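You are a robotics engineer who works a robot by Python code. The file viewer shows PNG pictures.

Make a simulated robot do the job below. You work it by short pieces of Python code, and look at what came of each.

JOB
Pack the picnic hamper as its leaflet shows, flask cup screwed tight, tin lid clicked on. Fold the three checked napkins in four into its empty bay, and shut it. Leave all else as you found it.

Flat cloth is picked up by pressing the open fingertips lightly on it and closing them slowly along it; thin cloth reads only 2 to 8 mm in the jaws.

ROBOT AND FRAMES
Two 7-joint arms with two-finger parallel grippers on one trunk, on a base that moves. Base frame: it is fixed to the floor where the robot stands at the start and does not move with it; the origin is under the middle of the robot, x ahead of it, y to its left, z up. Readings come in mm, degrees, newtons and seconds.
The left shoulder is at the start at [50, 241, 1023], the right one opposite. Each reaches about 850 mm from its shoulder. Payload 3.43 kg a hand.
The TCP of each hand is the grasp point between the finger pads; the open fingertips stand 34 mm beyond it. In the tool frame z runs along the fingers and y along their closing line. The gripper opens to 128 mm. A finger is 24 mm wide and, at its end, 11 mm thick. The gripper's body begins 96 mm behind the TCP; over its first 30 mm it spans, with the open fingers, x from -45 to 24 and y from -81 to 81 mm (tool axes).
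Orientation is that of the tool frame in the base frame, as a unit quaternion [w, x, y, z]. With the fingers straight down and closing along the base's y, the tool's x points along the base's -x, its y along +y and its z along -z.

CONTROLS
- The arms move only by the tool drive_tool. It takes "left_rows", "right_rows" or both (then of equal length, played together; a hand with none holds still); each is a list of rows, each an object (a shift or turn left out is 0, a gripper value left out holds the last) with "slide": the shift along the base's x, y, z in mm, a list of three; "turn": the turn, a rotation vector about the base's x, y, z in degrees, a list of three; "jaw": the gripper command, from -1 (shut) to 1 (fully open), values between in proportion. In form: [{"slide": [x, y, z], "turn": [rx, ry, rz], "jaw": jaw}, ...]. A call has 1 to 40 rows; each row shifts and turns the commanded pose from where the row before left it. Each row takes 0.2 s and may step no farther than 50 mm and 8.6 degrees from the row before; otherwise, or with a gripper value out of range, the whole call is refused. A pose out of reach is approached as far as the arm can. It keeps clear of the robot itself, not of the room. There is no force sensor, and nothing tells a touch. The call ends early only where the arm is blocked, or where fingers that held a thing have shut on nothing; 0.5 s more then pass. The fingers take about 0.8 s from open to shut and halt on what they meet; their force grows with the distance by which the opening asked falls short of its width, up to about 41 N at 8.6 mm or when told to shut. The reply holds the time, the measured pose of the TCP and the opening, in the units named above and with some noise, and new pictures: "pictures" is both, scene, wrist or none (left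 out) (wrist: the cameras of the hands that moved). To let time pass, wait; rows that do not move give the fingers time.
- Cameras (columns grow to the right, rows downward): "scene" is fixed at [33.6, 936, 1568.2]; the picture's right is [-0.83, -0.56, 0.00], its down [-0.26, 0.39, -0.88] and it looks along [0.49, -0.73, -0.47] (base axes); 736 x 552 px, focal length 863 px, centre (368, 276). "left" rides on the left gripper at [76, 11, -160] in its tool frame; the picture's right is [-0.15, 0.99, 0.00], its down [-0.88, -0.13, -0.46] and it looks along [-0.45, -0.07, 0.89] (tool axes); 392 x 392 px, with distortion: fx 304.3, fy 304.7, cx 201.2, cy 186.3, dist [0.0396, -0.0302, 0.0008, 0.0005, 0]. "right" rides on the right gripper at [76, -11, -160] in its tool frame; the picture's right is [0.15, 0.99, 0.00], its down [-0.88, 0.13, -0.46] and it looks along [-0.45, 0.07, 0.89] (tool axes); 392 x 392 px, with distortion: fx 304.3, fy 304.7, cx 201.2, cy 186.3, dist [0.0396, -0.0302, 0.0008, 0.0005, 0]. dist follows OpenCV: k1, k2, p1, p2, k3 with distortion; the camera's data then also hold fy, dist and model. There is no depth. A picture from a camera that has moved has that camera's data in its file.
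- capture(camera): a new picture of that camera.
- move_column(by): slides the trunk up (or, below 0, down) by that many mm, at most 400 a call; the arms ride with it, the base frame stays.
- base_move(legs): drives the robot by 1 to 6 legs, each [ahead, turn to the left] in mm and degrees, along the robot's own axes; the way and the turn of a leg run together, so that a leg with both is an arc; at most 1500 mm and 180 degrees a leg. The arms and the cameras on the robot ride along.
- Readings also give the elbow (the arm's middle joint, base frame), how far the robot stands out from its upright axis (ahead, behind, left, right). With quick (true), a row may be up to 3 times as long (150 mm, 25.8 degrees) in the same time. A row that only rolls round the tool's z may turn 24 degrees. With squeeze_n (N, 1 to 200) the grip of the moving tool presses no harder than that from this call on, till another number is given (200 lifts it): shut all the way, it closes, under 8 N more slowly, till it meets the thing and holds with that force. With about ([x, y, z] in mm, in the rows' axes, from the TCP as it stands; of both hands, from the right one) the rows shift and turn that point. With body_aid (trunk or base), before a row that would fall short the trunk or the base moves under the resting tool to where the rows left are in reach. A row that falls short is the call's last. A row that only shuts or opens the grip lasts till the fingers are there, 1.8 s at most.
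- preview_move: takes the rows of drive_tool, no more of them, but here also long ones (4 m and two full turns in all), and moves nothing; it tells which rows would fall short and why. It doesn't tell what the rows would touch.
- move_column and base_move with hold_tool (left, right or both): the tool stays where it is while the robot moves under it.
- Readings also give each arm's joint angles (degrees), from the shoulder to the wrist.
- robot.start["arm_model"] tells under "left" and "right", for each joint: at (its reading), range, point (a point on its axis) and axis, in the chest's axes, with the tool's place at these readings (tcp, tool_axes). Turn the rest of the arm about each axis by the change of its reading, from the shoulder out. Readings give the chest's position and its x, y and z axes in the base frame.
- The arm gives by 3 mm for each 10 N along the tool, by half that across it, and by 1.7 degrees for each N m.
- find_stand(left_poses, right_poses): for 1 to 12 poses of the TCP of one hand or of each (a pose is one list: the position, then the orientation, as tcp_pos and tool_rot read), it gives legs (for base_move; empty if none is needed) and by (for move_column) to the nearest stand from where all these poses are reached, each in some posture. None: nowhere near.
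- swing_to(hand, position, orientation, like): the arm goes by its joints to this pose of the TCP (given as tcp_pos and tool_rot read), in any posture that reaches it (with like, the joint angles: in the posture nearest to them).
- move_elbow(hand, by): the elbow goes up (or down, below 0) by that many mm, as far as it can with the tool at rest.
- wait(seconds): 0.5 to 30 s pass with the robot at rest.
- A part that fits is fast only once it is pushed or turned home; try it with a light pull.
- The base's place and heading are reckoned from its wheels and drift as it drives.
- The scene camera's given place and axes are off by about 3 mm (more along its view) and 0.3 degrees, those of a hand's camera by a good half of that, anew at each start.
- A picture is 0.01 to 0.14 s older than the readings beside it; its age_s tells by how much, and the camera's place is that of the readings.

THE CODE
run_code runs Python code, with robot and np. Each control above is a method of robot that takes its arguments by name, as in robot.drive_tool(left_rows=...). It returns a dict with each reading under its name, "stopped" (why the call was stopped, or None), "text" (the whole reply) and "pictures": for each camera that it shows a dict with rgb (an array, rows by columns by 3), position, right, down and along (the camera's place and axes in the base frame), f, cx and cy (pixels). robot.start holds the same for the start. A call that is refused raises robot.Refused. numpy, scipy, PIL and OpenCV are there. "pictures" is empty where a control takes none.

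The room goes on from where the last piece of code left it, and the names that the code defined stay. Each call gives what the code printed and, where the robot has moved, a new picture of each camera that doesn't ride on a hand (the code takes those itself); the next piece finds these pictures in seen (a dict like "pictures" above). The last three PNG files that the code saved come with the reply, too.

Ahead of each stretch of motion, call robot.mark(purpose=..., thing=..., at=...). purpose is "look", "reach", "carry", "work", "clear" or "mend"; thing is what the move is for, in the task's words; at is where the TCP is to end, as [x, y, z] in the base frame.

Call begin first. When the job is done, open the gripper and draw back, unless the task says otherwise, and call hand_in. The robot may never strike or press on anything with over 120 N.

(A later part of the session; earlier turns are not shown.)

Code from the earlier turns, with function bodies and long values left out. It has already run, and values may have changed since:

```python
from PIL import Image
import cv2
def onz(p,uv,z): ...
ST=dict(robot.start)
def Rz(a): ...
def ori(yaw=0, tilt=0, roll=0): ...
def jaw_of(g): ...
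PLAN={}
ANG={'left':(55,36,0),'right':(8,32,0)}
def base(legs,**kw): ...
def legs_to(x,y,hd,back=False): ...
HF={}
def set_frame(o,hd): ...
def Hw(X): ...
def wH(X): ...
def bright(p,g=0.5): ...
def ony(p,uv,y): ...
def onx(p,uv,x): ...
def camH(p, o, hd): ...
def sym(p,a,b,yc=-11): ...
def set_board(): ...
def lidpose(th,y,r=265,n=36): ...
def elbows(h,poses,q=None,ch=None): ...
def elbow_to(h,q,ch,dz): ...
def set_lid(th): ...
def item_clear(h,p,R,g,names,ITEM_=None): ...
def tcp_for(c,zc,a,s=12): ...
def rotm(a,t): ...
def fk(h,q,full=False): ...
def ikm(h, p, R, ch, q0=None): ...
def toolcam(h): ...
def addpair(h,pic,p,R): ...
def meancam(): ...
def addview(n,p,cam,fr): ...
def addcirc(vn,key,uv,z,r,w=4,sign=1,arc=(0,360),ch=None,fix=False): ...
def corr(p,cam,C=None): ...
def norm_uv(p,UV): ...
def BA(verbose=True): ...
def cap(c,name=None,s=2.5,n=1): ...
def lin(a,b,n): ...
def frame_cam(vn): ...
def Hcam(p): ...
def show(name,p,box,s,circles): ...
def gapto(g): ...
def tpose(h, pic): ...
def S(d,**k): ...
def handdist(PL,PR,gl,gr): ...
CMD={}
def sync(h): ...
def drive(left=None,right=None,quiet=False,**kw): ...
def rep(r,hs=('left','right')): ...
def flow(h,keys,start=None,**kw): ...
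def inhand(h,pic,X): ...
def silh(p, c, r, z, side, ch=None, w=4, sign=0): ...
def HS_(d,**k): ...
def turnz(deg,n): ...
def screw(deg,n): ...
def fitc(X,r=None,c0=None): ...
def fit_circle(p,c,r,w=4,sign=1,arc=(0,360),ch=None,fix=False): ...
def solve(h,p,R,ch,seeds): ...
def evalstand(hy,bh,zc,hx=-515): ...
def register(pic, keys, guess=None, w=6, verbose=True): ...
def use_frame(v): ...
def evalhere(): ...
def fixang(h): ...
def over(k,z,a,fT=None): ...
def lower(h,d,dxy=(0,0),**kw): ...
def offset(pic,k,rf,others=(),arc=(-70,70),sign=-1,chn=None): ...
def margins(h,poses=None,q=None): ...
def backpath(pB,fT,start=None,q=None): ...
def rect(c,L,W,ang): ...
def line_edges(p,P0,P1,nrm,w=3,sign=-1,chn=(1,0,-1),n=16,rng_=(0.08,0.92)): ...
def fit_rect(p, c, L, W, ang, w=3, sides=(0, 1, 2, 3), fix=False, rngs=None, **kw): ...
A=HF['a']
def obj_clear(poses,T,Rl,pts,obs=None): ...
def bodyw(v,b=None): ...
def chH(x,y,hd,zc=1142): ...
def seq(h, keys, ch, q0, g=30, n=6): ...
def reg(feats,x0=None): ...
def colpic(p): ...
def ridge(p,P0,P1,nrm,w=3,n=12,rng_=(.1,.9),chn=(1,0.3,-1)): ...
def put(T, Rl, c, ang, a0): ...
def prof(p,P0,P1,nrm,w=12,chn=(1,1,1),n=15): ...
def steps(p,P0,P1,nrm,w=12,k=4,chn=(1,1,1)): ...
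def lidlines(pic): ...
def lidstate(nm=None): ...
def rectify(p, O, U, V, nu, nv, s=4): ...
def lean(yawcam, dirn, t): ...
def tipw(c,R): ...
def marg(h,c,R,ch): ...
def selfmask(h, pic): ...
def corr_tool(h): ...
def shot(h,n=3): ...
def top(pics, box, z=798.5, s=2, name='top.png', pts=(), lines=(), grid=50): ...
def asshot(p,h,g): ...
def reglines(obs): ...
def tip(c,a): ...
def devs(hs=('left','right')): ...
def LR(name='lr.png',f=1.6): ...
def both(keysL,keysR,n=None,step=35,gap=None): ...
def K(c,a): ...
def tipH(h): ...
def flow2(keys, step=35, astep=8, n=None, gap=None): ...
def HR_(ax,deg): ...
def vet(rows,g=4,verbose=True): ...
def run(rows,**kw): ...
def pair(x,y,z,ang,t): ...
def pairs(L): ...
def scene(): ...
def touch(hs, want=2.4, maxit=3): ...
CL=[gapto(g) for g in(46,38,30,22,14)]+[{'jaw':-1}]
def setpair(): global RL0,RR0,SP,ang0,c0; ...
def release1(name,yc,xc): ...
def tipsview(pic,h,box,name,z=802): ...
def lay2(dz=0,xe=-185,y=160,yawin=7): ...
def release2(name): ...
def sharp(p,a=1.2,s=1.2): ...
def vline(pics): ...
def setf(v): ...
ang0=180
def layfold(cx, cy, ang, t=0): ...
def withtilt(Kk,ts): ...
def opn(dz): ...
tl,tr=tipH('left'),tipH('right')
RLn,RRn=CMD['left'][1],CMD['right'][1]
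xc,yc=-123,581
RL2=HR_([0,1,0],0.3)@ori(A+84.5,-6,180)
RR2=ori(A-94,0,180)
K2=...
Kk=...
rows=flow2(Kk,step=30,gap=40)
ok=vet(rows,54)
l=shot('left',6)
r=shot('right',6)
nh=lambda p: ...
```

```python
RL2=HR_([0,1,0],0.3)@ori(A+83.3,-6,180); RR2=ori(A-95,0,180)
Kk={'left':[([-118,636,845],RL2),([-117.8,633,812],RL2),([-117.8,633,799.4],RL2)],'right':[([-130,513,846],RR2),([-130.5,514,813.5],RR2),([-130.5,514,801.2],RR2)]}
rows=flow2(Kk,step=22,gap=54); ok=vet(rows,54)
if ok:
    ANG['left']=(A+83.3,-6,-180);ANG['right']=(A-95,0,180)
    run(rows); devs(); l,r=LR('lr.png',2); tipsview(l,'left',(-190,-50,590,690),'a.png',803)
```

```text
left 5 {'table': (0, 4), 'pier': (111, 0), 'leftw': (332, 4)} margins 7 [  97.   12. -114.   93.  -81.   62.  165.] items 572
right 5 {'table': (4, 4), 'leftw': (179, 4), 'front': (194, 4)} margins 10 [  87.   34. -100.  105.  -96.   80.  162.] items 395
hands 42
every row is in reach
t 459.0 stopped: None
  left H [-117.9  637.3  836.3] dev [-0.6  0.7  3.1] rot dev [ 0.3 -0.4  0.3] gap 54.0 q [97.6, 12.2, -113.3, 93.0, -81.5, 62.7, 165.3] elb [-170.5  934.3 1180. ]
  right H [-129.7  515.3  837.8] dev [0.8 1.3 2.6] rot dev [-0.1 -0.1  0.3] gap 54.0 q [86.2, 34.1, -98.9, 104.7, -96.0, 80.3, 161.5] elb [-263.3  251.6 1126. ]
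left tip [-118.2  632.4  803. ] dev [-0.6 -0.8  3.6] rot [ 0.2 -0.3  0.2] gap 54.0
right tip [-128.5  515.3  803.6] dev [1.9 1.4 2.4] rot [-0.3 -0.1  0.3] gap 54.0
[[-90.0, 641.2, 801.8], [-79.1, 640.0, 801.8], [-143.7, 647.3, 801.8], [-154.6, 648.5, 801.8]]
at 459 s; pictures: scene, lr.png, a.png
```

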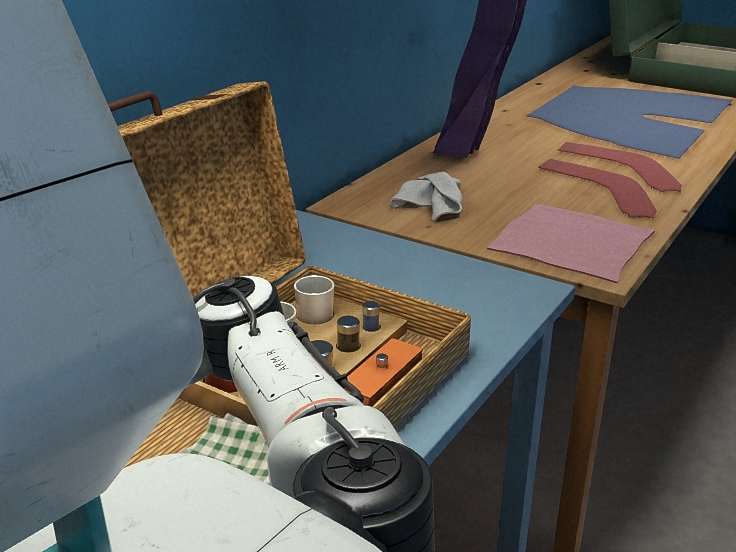

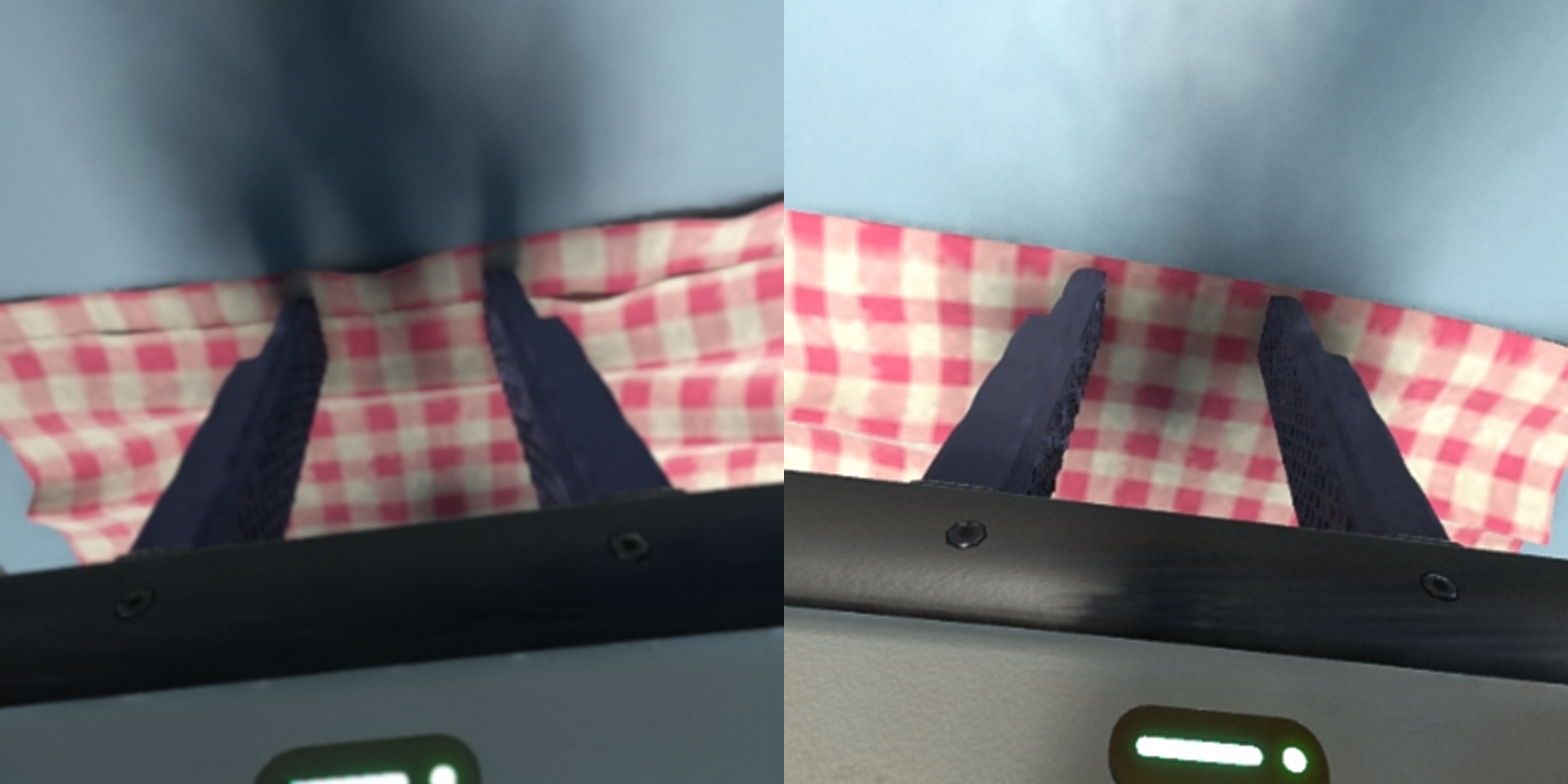

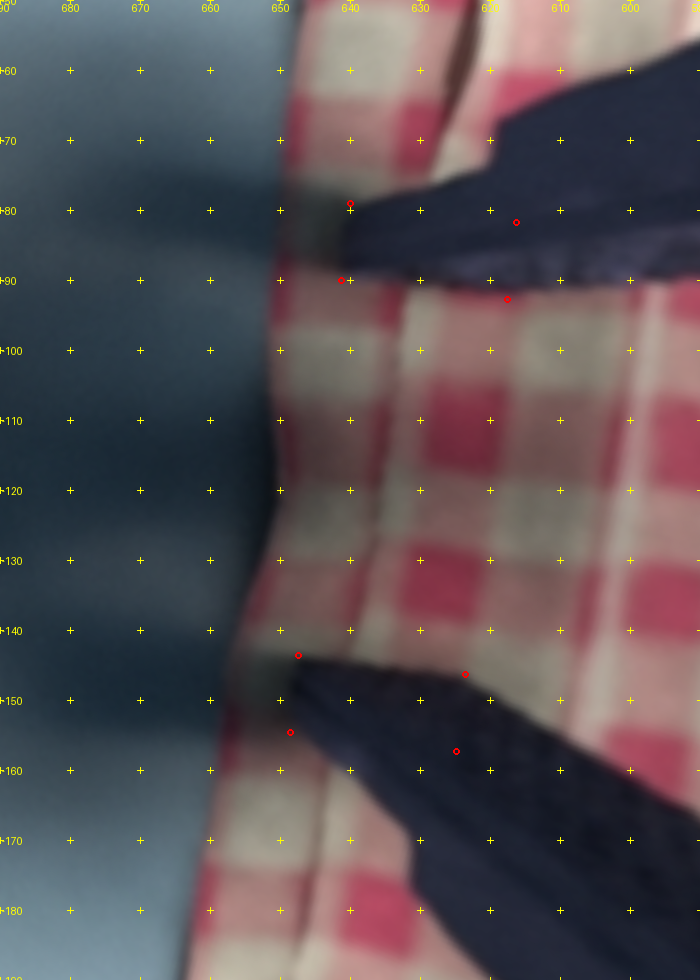

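```python
robot.mark(purpose='work',thing='red napkin',at=CMD['right'][0].tolist())
drive(CL,CL); devs(); l,r=LR('lr.png',2)
```

```text
t 466.6 stopped: None
  left H [-117.9  636.5  836.4] dev [-0.7 -0.1  3.2] rot dev [0.  0.3 0.4] gap 3.9 q [97.4, 12.4, -113.0, 92.5, -80.8, 62.8, 164.6] elb [-170.5  935.3 1179. ]
  right H [-129.7  516.1  837.7] dev [0.8 2.1 2.5] rot dev [ 0.2 -0.  -0. ] gap 4.2 q [86.1, 34.2, -98.7, 104.8, -95.9, 80.2, 161.8] elb [-263.3  251.6 1126. ]
left tip [-118.7  631.5  803.1] dev [-0.7 -1.4  3.7] rot [-0.1  0.3  0.3] gap 3.9
right tip [-128.6  516.2  803.5] dev [1.9 2.2 2.3] rot [-0. -0. -0.] gap 4.2
at 467 s; pictures: scene, lr.png
```

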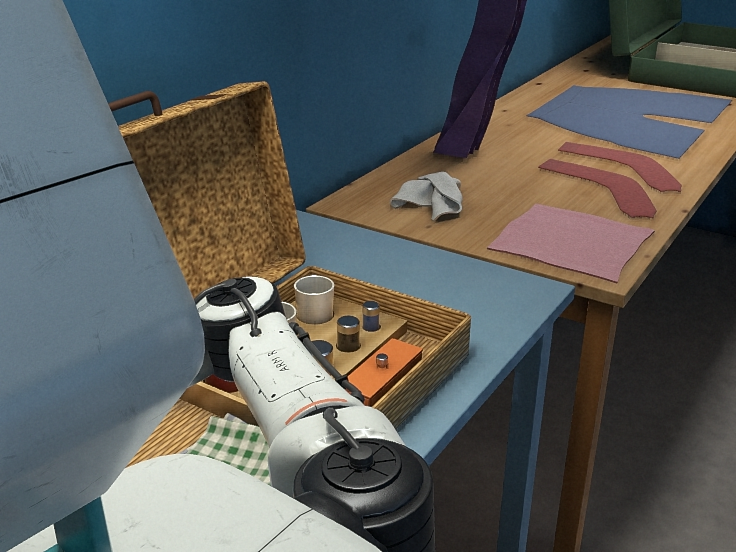

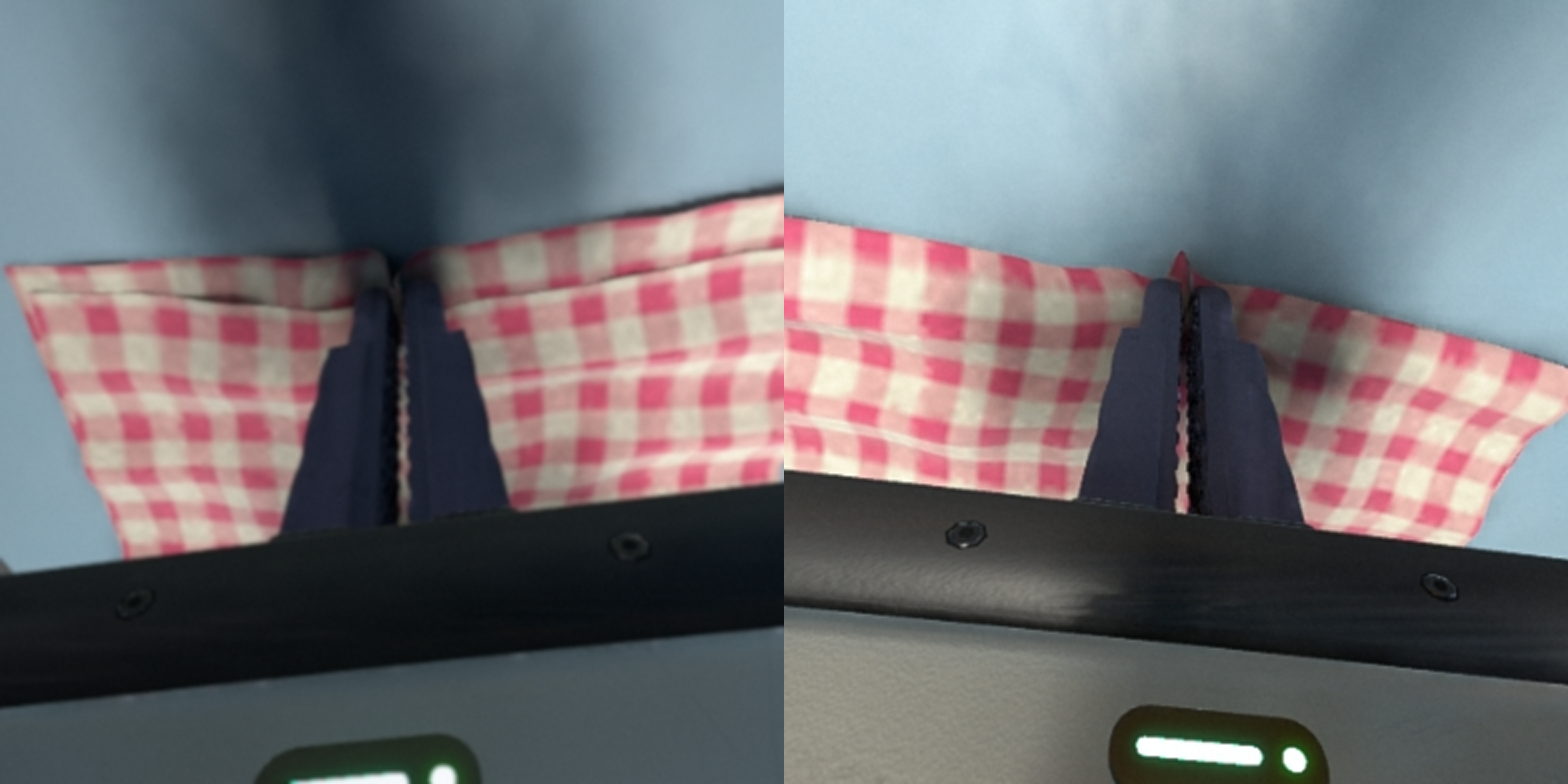

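```python
setpair(); print(ST['stands out'], ST['robot x, y, heading'])
Kk=pairs([(-124,574,860,ang0,0),(-108,590,955,85,4),(-62,630,1045,85.5,10)])
rows=flow2(Kk,step=30); ok=vet(rows,4)
if ok:
    robot.mark(purpose='carry',thing='red napkin',at=(Hw([-185,100,870])).tolist())
    run(rows); l,r=LR('lr.png',2); print(ST['stands out'])
```

```text
120.17577031295839 83.90829812704834 [-124.1  573.5  800.3]
[500.0, 280.0, 350.0, 460.0] [183.5, 833.0, -2.1]
left 9 {'table': (30, 0), 'pier': (71, 8), 'leftw': (340, 0)} margins 8 [ 120.   23. -100.   91.  -69.   83.  155.] items 574
right 9 {'table': (33, 0), 'leftw': (199, 0), 'front': (209, 0)} margins 10 [109.  22. -85.  90. -81.  98. 158.] items 401
hands 42
every row is in reach
t 468.9 stopped: None
  left H [ -63.7  694.8 1078.9] dev [-1.   1.4  0.5] rot dev [-0.1  0.5 -0.1] gap 3.6 q [120.5, 23.3, -100.3, 90.9, -68.3, 83.5, 154.7] elb [-218.   995.4 1291. ]
  right H [ -72.1  571.  1080.3] dev [0.5 0.9 0.8] rot dev [-0.   0.3 -0.1] gap 1.7 q [109.5, 21.8, -85.2, 89.8, -80.6, 97.7, 158.0] elb [-247.7  312.  1246. ]
[530.0, 280.0, 410.0, 400.0]
at 470 s; pictures: scene, lr.png
```

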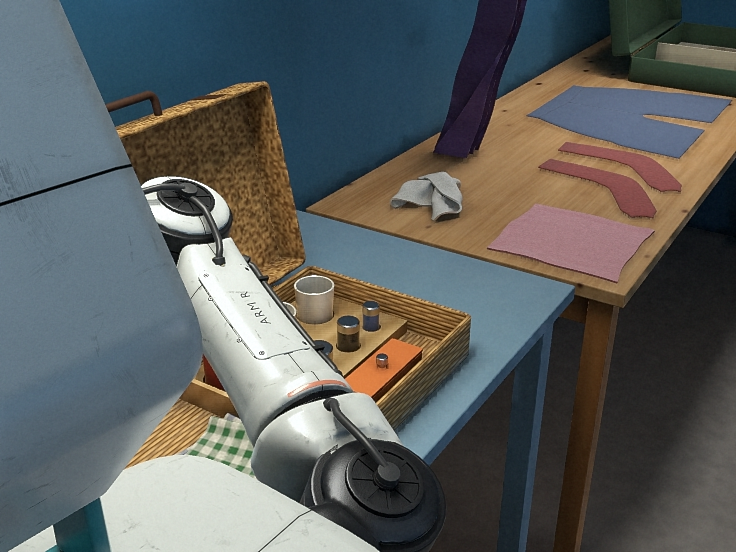

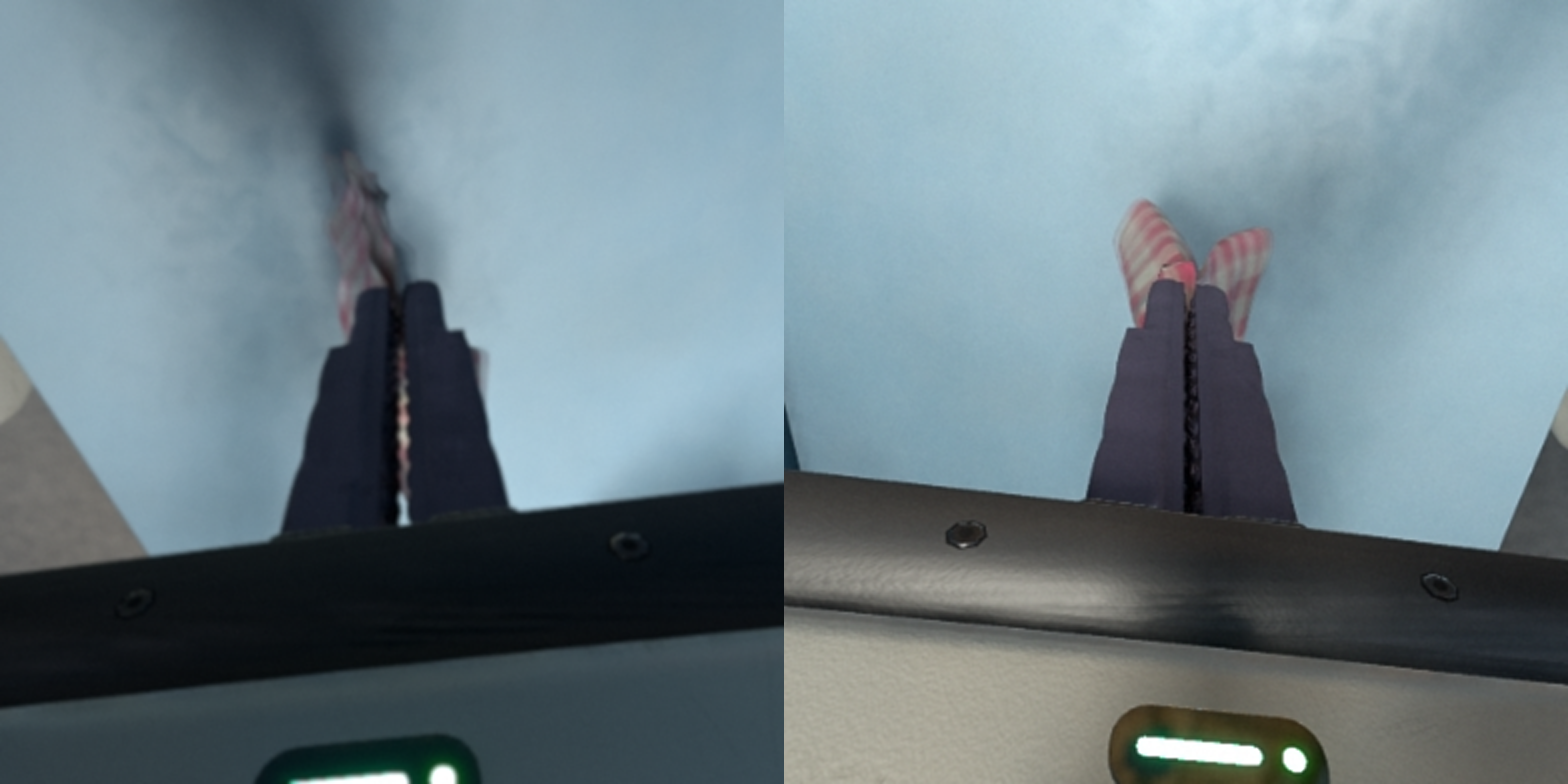

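```python
l=shot('left',8); r=shot('right',8); L119,R119=l,r
f=lambda p,b,s:cv2.resize((255*(p['rgb'][b[1]:b[3],b[0]:b[2]]/255.)**0.75).astype(np.uint8),None,fx=s,fy=s,interpolation=cv2.INTER_LANCZOS4)
Image.fromarray(np.hstack([f(l,(140,60,260,270),5),f(r,(140,60,260,270),5)])).save('z.png')
Image.fromarray(f(r,(155,90,255,180),10)).save('z2.png')
print(l['position'],r['position'],ST['left_finger_gap'],ST['right_finger_gap'])
for z in (1000,960,920):
    print(z,[onz(r,uv,z).round() for uv in [(179,100),(241,115),(198,132)]],[onz(l,uv,z).round() for uv in [(174,77),(193,95),(242,178)]])
```

```text
[ -68.   783.1 1226.8] [ -92.5  494.4 1237.9] 3.6 1.7
1000 [array([ -39.,  544., 1000.]), array([ -88.,  549., 1000.]), array([ -56.,  567., 1000.])] [array([ -59.,  735., 1000.]), array([ -49.,  719., 1000.]), array([ -25.,  636., 1000.])]
960 [array([-30., 552., 960.]), array([-88., 559., 960.]), array([-50., 580., 960.])] [array([-57., 726., 960.]), array([-45., 707., 960.]), array([-17., 610., 960.])]
920 [array([-21., 561., 920.]), array([-87., 568., 920.]), array([-44., 592., 920.])] [array([-55., 718., 920.]), array([-42., 696., 920.]), array([ -9., 584., 920.])]
at 470 s; pictures: z.png, z2.png
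```

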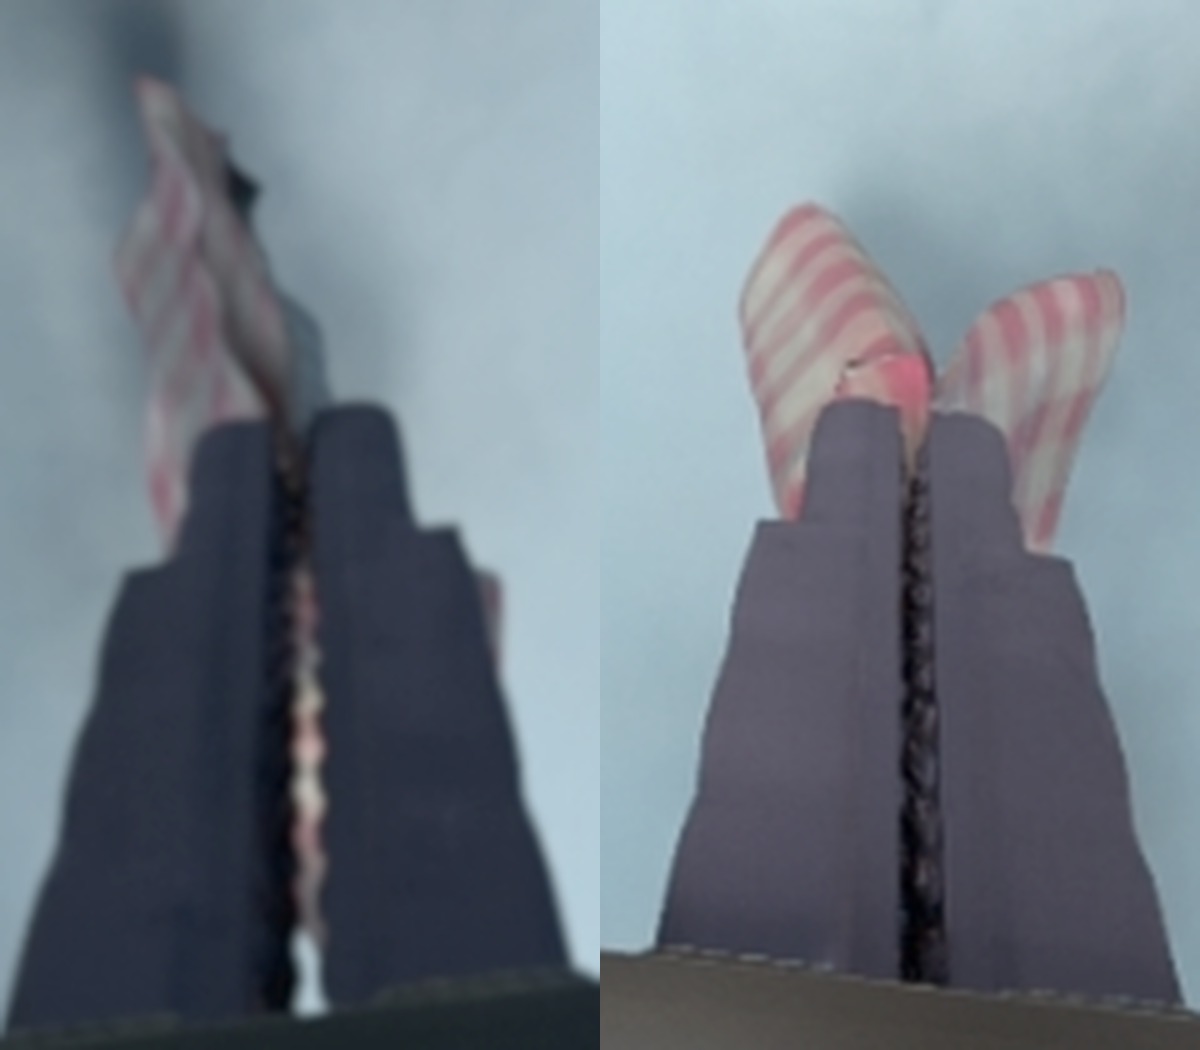

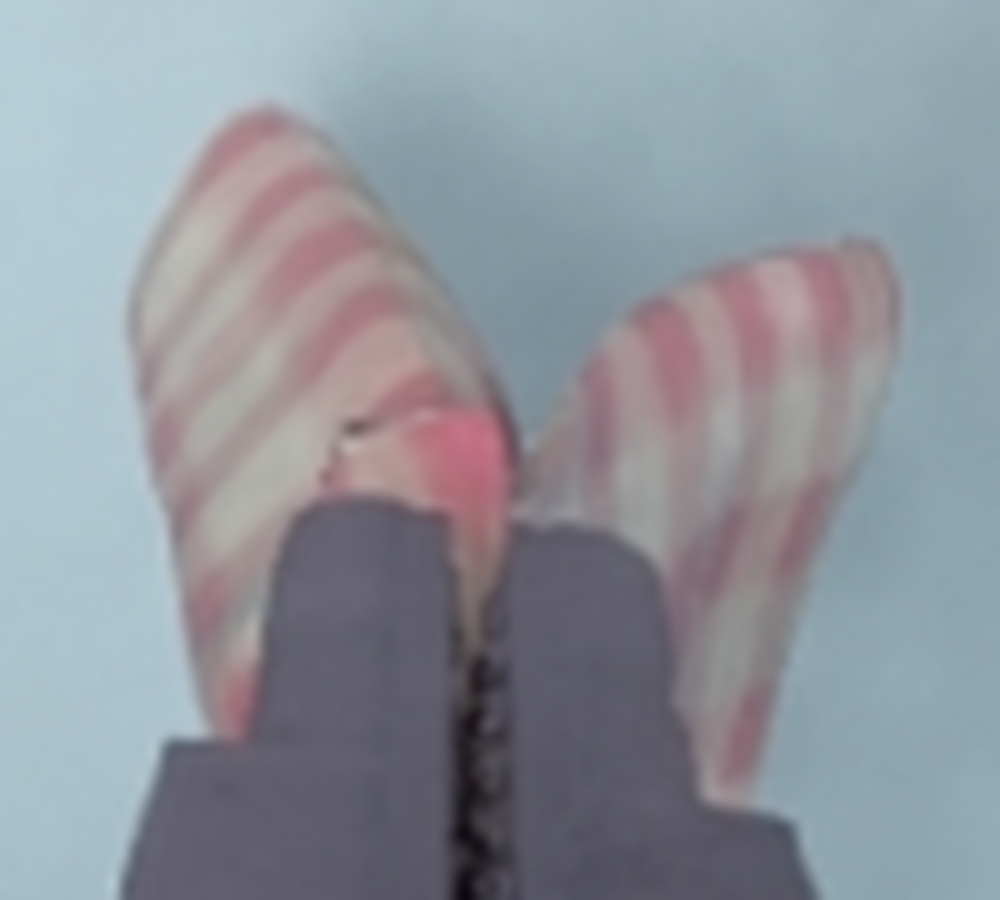

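```python
w=Hw([-610,162,0]); lg=legs_to(w[0],w[1],A); print(np.round(lg,1))
robot.mark(purpose='carry',thing='red napkin',at=(Hw([-120,100,1080])).tolist())
base(lg); sync('left'); sync('right'); fixang('left'); fixang('right')
print(ST['robot x, y, heading'],wH(np.array(ST['robot x, y, heading'][:2]+[0])),ST['left_finger_gap'],ST['right_finger_gap'],tipH('left'),tipH('right'))
l,r=LR('lr.png',2)
```

```text
[[  0.  -92.3]
 [514.6   0. ]
 [  0.   96.8]]
t 481.2 stopped: None
  left [ 623.3  406.4 1078.4] z [0.17, -0.08, -0.98] y [0.98, 0.06, 0.16] gap 3.6 q [120.6, 23.3, -100.4, 91.3, -68.5, 83.4, 155.3] elb [426.0, 680.0, 1291.0]
  right [ 633.7  282.9 1079.9] z [0.17, 0.02, -0.98] y [-0.98, -0.08, -0.17] gap 1.7 q [109.5, 21.8, -85.3, 90.0, -80.8, 97.6, 158.4] elb [499.0, -0.0, 1246.0]
  base [145.2, 313.0, 4.0] chest [148.0, 313.7, 1145.7]
[145.2, 313.0, 4.0] [-609.5  155.1    0. ] 3.6 1.7 [-122.2  224.4 1045.3] [-116.   105.5 1046.4]
at 482 s; pictures: scene, lr.png
```

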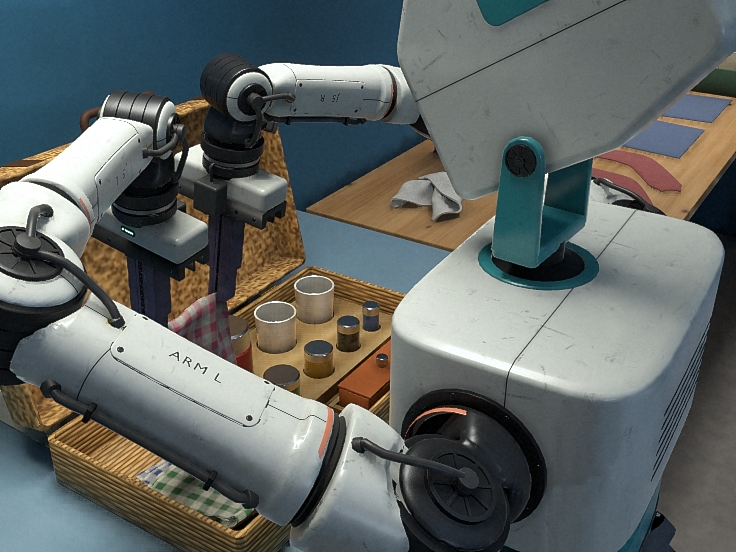

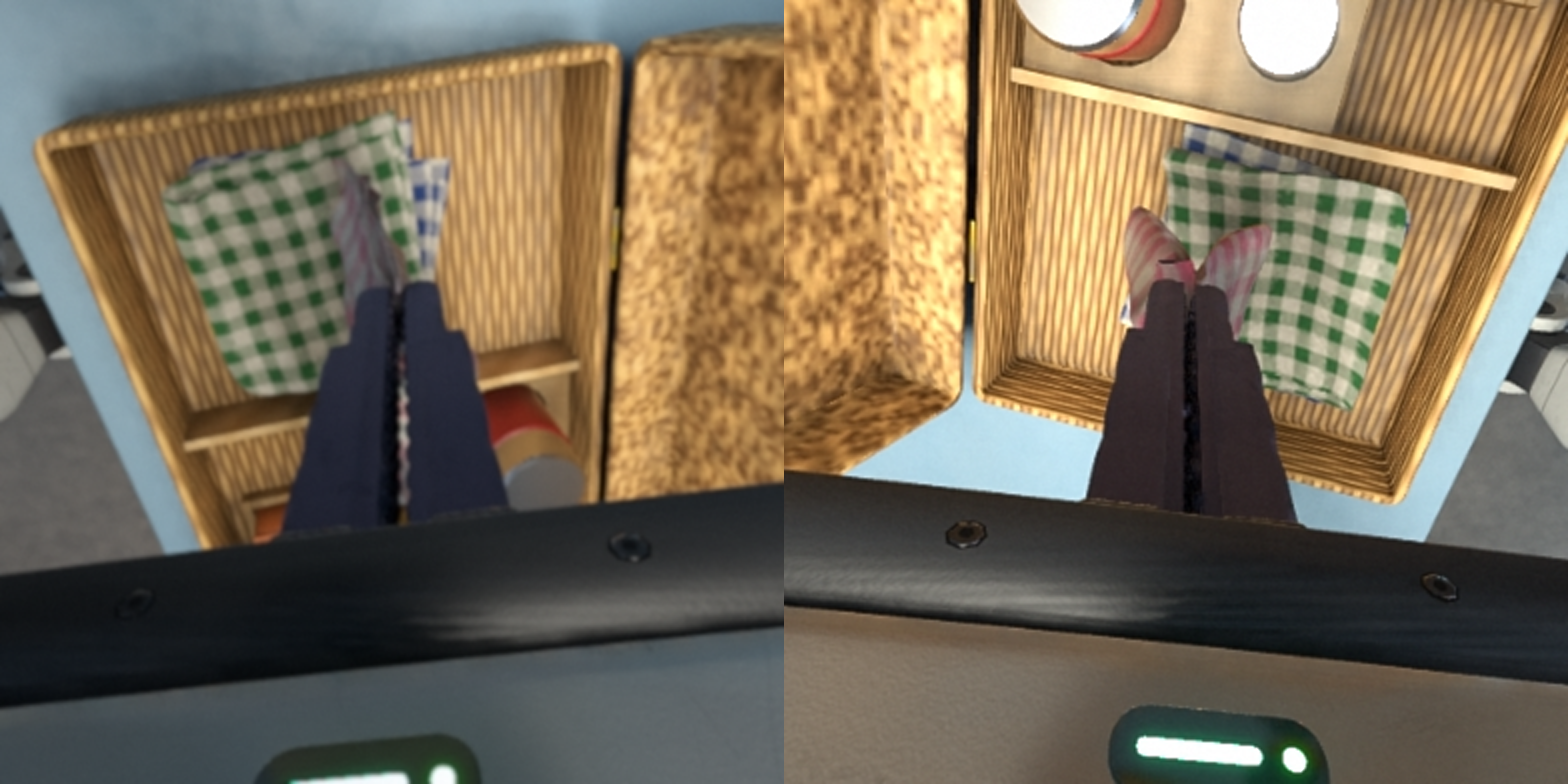

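```python
L120,R120=l,r
top([l],(-300,120,20,320),872,2.5,'a.png',grid=20); top([r],(-300,120,0,300),849,2.5,'b.png',grid=20)
```

```text
at 482 s; pictures: a.png, b.png
```

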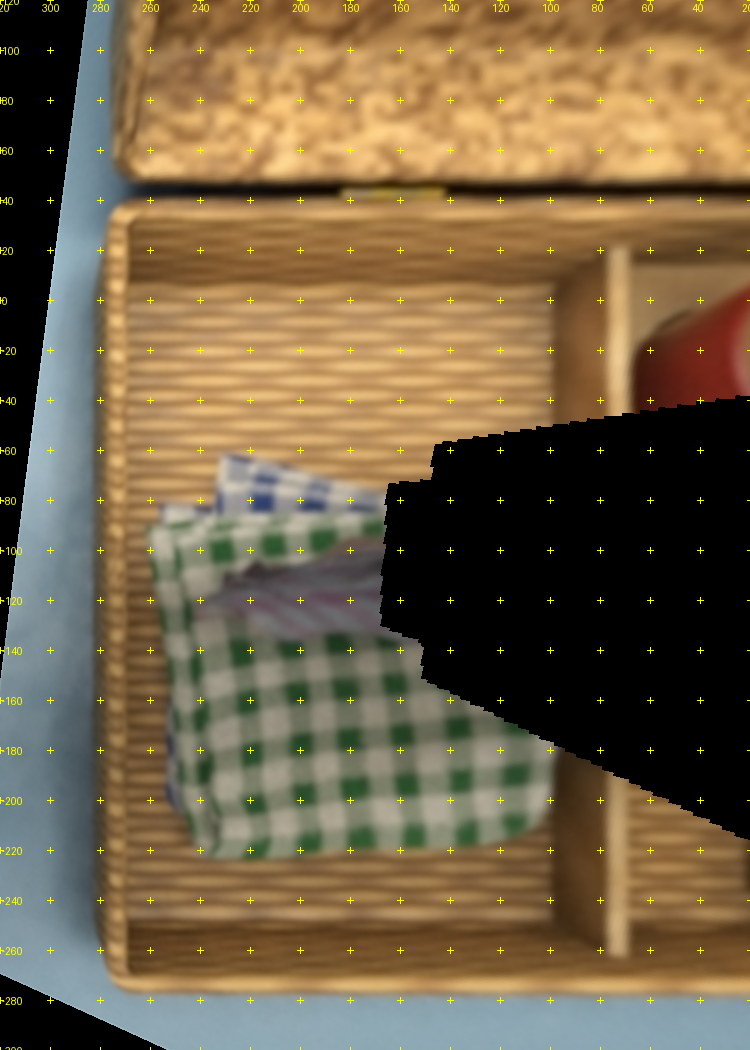

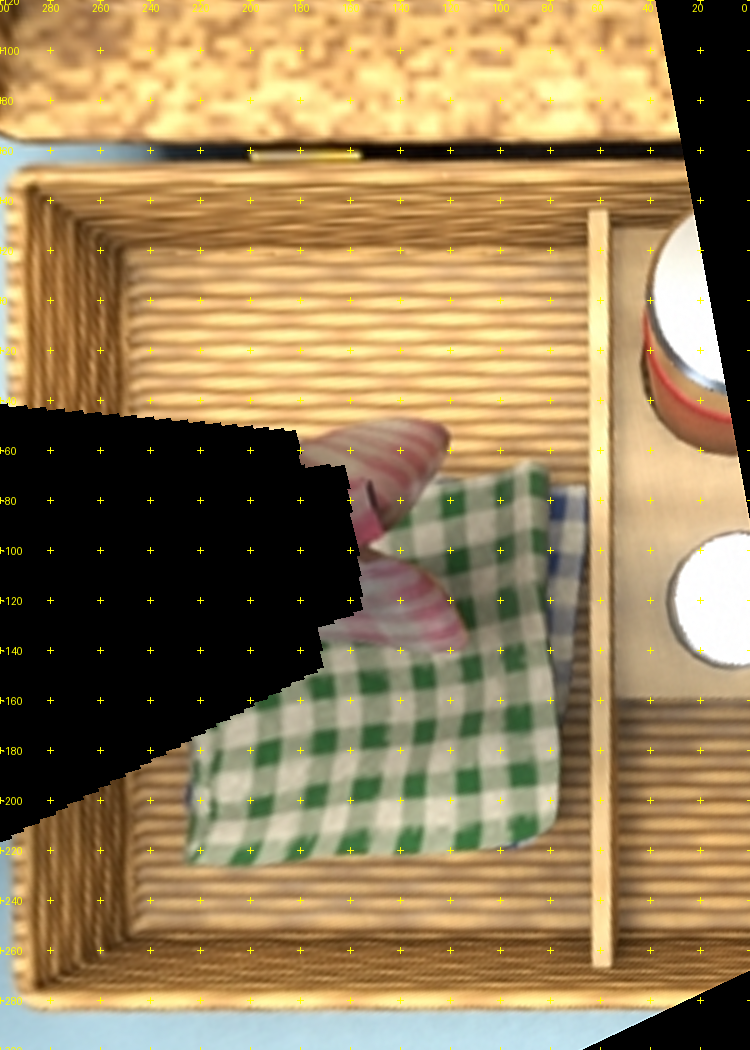

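```python
v=reglines([((20,272.4),1,269.3),((-250,273.2),1,269.3),((-277.6,240),0,-257),((-278.8,40),0,-257),((30,60.8),1,55),((-260,59.2),1,55),((36,60.8),0,55.7)])
setf(v); print(HF['o'],HF['a'],A, wH(np.array(ST['robot x, y, heading'][:2]+[0])))
setpair()
l,r=LR('lr.png',2); top([l,r],(-300,120,0,320),822,2.5,'top.png',grid=20)
```

```text
frame [739.9 187.1   2.5] [-1.3 -0.2  0.2 -1.2  1.4  0.1  1. ]
[739.9 187.1   0. ] 2.4562229979014245 2.4562229979014245 [-588.7  151.3    0. ]
119.52848462960469 92.9331093170989 [ -98.4  160.7 1045.9]
at 482 s; pictures: lr.png, top.png
```

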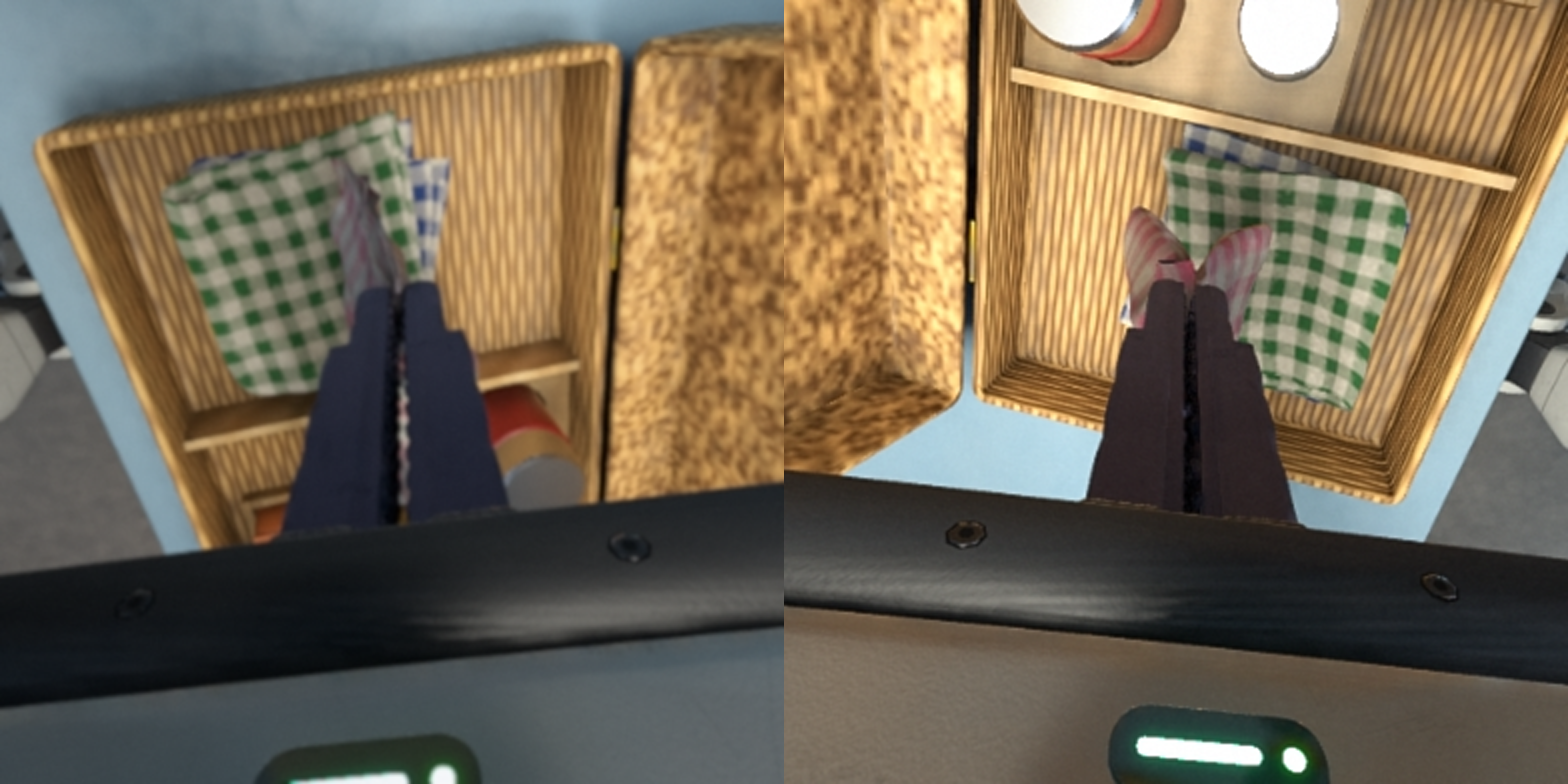

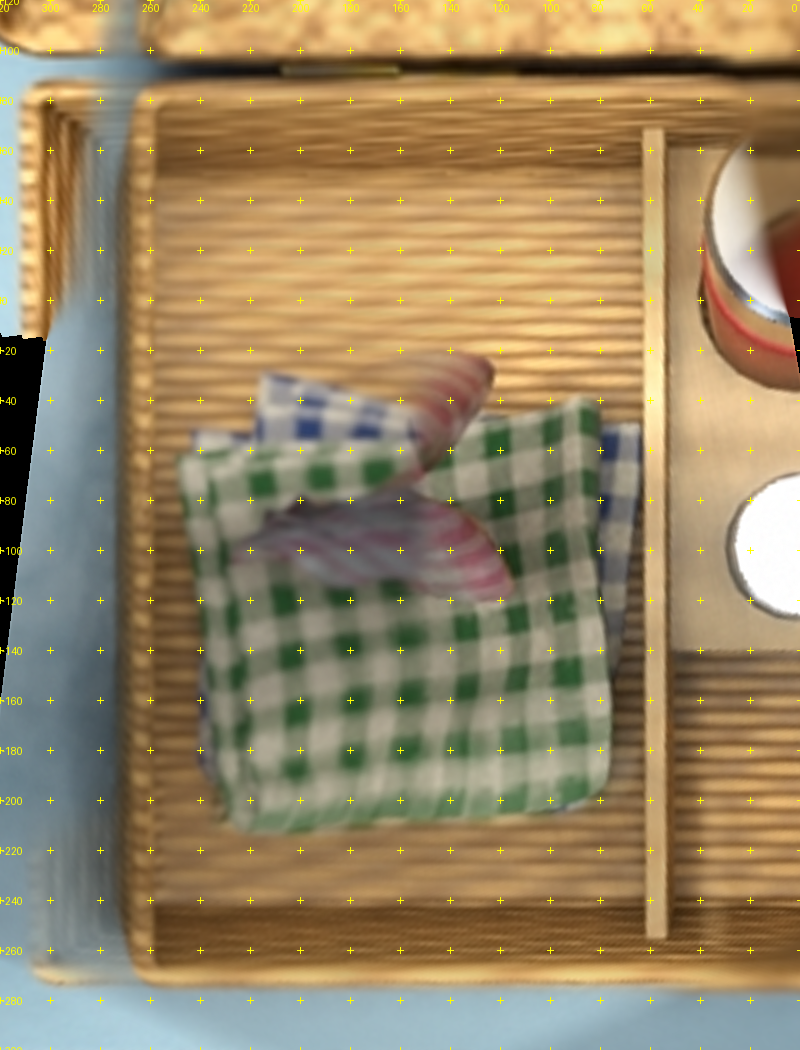

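```python
y=159; yawin=10
L=[(-30,y+2,1022,90,12),(4,y,985,90,16),(-12,y,961,90,16),(-50,y,951,90,15),(-92,y,931,90,12),(-132,y,896,90,9),(-167,y,857,90,6),(-184,y,835,90,5)]
Kk=pairs(L); f=[0,0,0,.2,.5,.8,1,1]
Kk['left']=[(c,Rz(-yawin*f[i])@R) for i,(c,R) in enumerate(Kk['left'])]; Kk['right']=[(c+[0,0,4*f[i]],Rz(yawin*f[i])@R) for i,(c,R) in enumerate(Kk['right'])]
rows=flow2(Kk,step=21); ok=vet(rows,4); print(margins('left'),margins('right'))
```

```text
left 18 {'leftw': (23, 17), 'table': (33, 17), 'front': (34, 17)} margins 2 [  95.   31. -105.  122. -107.   70.  170.] items 176
right 18 {'div': (25, 17), 'front': (34, 17), 'table': (39, 17)} margins 2 [  69.   28.  -78.  122. -120.   98.  170.] items 67
hands 41
every row is in reach
([18, 19, 20, 20, 19, 18, 16, 12, 10, 9, 8, 8, 7, 6, 5, 4, 2, 2], array([  94.6,   31.3, -104.9,  121.6, -106.8,   69.6,  170. ])) ([13, 12, 11, 12, 12, 11, 9, 6, 4, 3, 2, 2, 2, 2, 2, 2, 2, 2], array([  69.1,   28.3,  -78.1,  122.2, -119.7,   98.3,  170. ]))
at 482 s; pictures: scene
```

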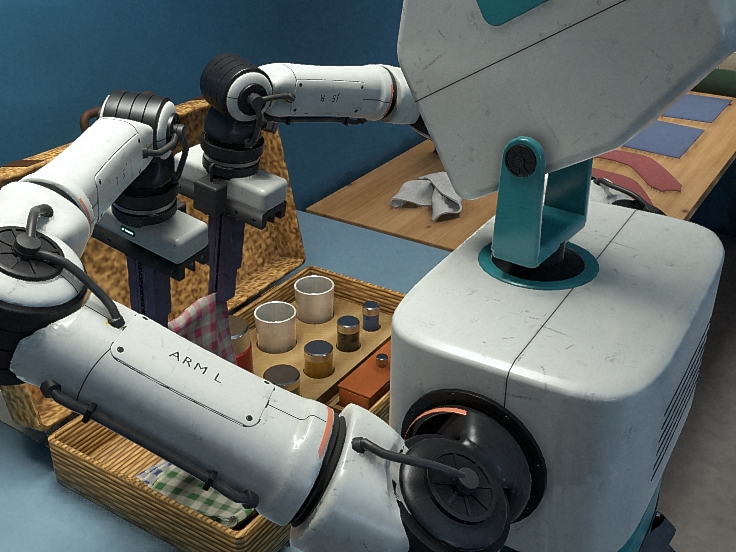

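```python
Kk=pairs(L); f=[0,0,.1,.35,.65,.9,1,1]
Kk['left']=[(c,Rz(-12*f[i])@R) for i,(c,R) in enumerate(Kk['left'])]; Kk['right']=[(c+[0,0,4*f[i]],Rz(15*f[i])@R) for i,(c,R) in enumerate(Kk['right'])]
rows=flow2(Kk,step=21); ok=vet(rows,4); print(margins('left'),margins('right'))
if ok:
    robot.mark(purpose='carry',thing='red napkin',at=PLAN['right'][-1][0].tolist())
    run(rows); l,r=LR('lr.png',2); top([l,r],(-300,120,0,320),832,2.5,'top.png',grid=20)
```

```text
left 18 {'leftw': (22, 17), 'table': (33, 17), 'front': (33, 17)} margins 2 [ 104.   29. -115.  121. -103.   60.  170.] items 176
right 18 {'div': (24, 17), 'front': (33, 17), 'table': (39, 17)} margins 2 [  83.   31.  -92.  123. -113.   85.  170.] items 67
hands 41
every row is in reach
([18, 19, 20, 20, 19, 18, 16, 14, 13, 12, 12, 12, 11, 10, 8, 7, 4, 2], array([ 104.4,   28.7, -115.2,  121.5, -102.6,   60. ,  170. ])) ([13, 12, 11, 12, 12, 11, 10, 8, 7, 7, 7, 7, 6, 5, 4, 3, 2, 2], array([  83.2,   30.6,  -92.2,  122.6, -112.6,   85.3,  170. ]))
t 486.0 stopped: None
  left H [-191.9  225.   867.1] dev [-0.4  1.4 -0.7] rot dev [-0.   0.  -0.2] gap 3.6 q [104.7, 28.7, -115.9, 121.7, -102.9, 59.4, 170.0] elb [-273.2  535.1 1209. ]
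  right H [-193.6   96.6  873.1] dev [-1.2 -0.2  0.2] rot dev [ 0.3 -0.4 -0.3] gap 1.7 q [90.2, 30.2, -99.5, 123.2, -110.3, 79.4, 173.1] elb [-247.5 -218.7 1144. ]
at 486 s; pictures: scene, lr.png, top.png
```

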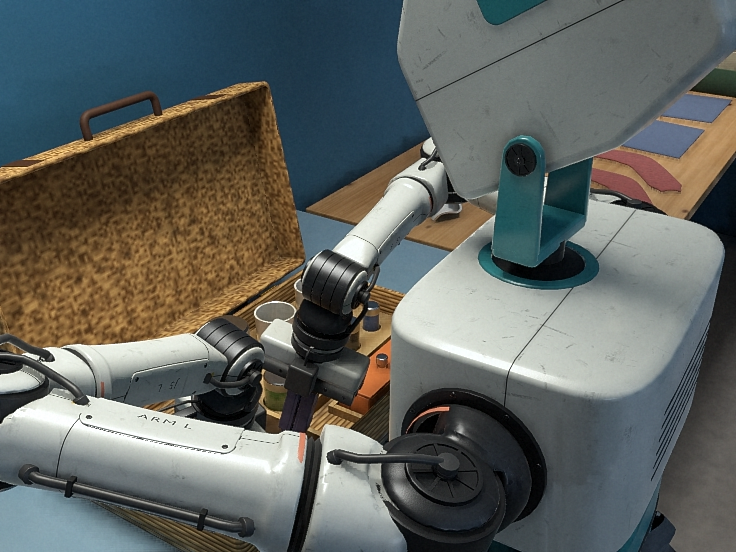

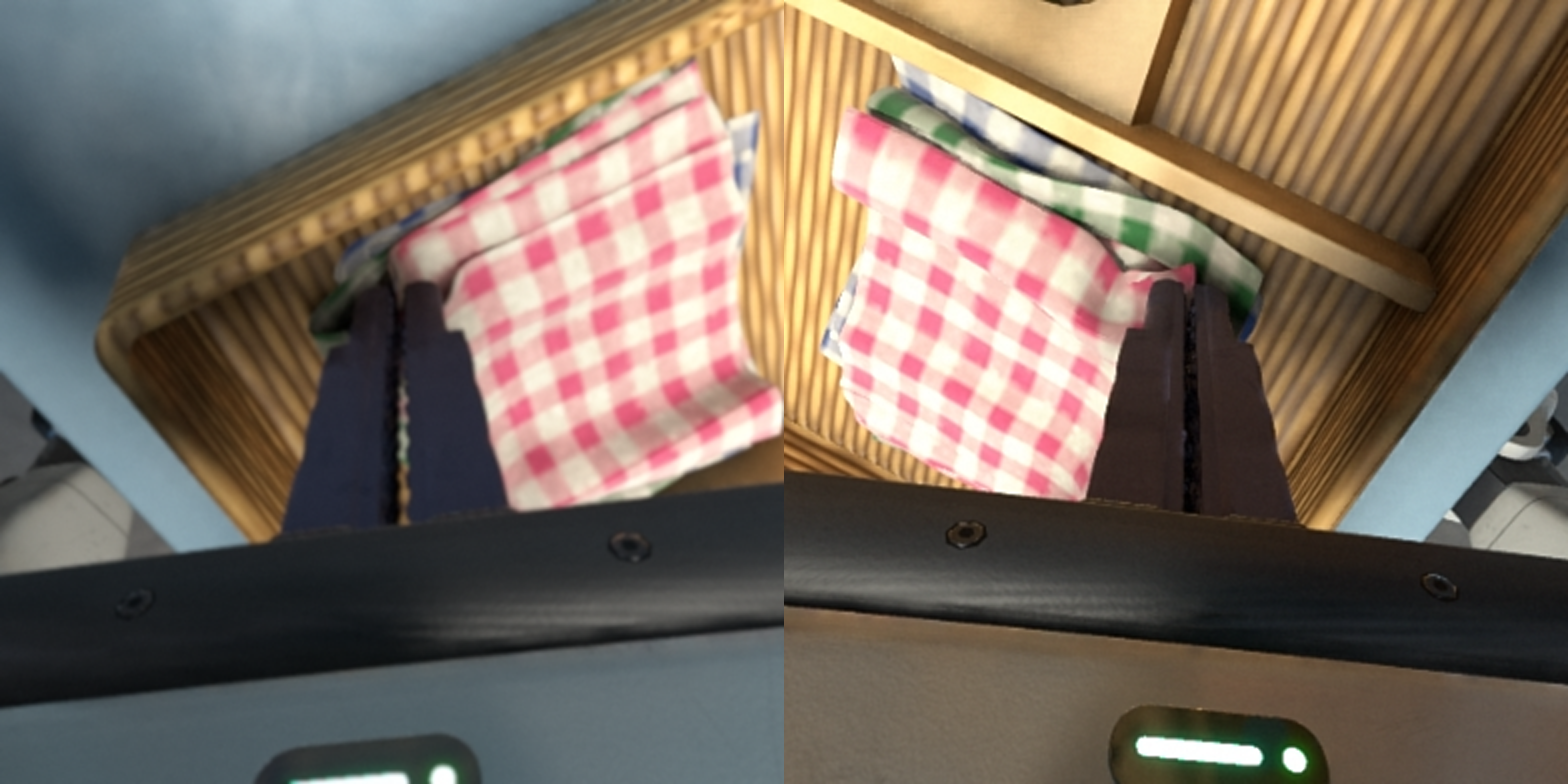

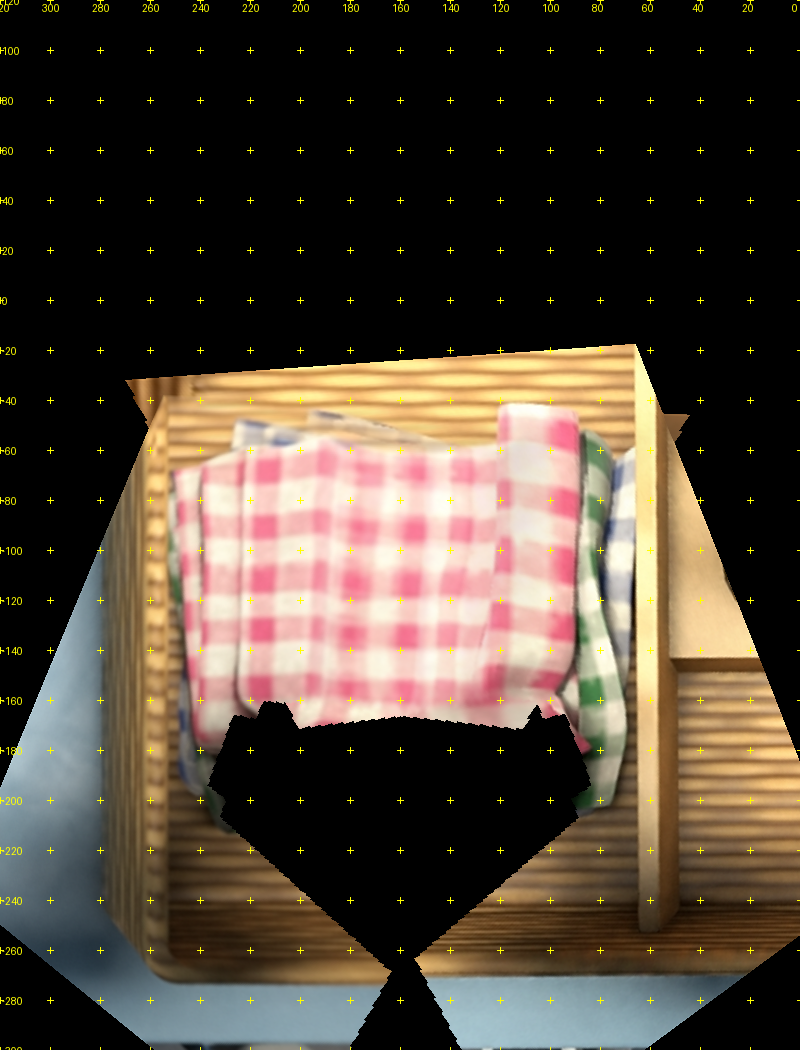

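```python
print(release2('red napkin')); l,r=LR('lr.png',2); L122,R122=l,r; top([l,r],(-300,120,0,320),835,2.5,'top.png',grid=20)
```

```text
left 7 {'front': (8, 0), 'leftw': (19, 0), 'table': (39, 0)} margins 6 [ 118.   29. -107.  106.  -72.   82.  111.] items 189
right 7 {'front': (9, 0), 'div': (20, 0), 'table': (45, 0)} margins 5 [105.  30. -92. 104. -80.  95. 121.] items 98
hands 45
every row is in reach
t 488.5 stopped: None
  left H [-162.2  275.3  998.5] dev [ 0.1  2.2 -0.4] rot dev [-0.3 -0.1 -0.1] gap 25.8 q [117.5, 29.5, -106.4, 106.4, -72.3, 83.2, 110.8] elb [-296.1  537.1 1269. ]
  right H [-153.8   56.4  999.2] dev [-1.7 -0.7  0.3] rot dev [-0.   0.3 -0.2] gap 25.8 q [104.5, 29.7, -91.0, 104.5, -80.2, 95.5, 121.6] elb [-255.4 -216.4 1215. ]
True
at 489 s; pictures: scene, lr.png, top.png
```

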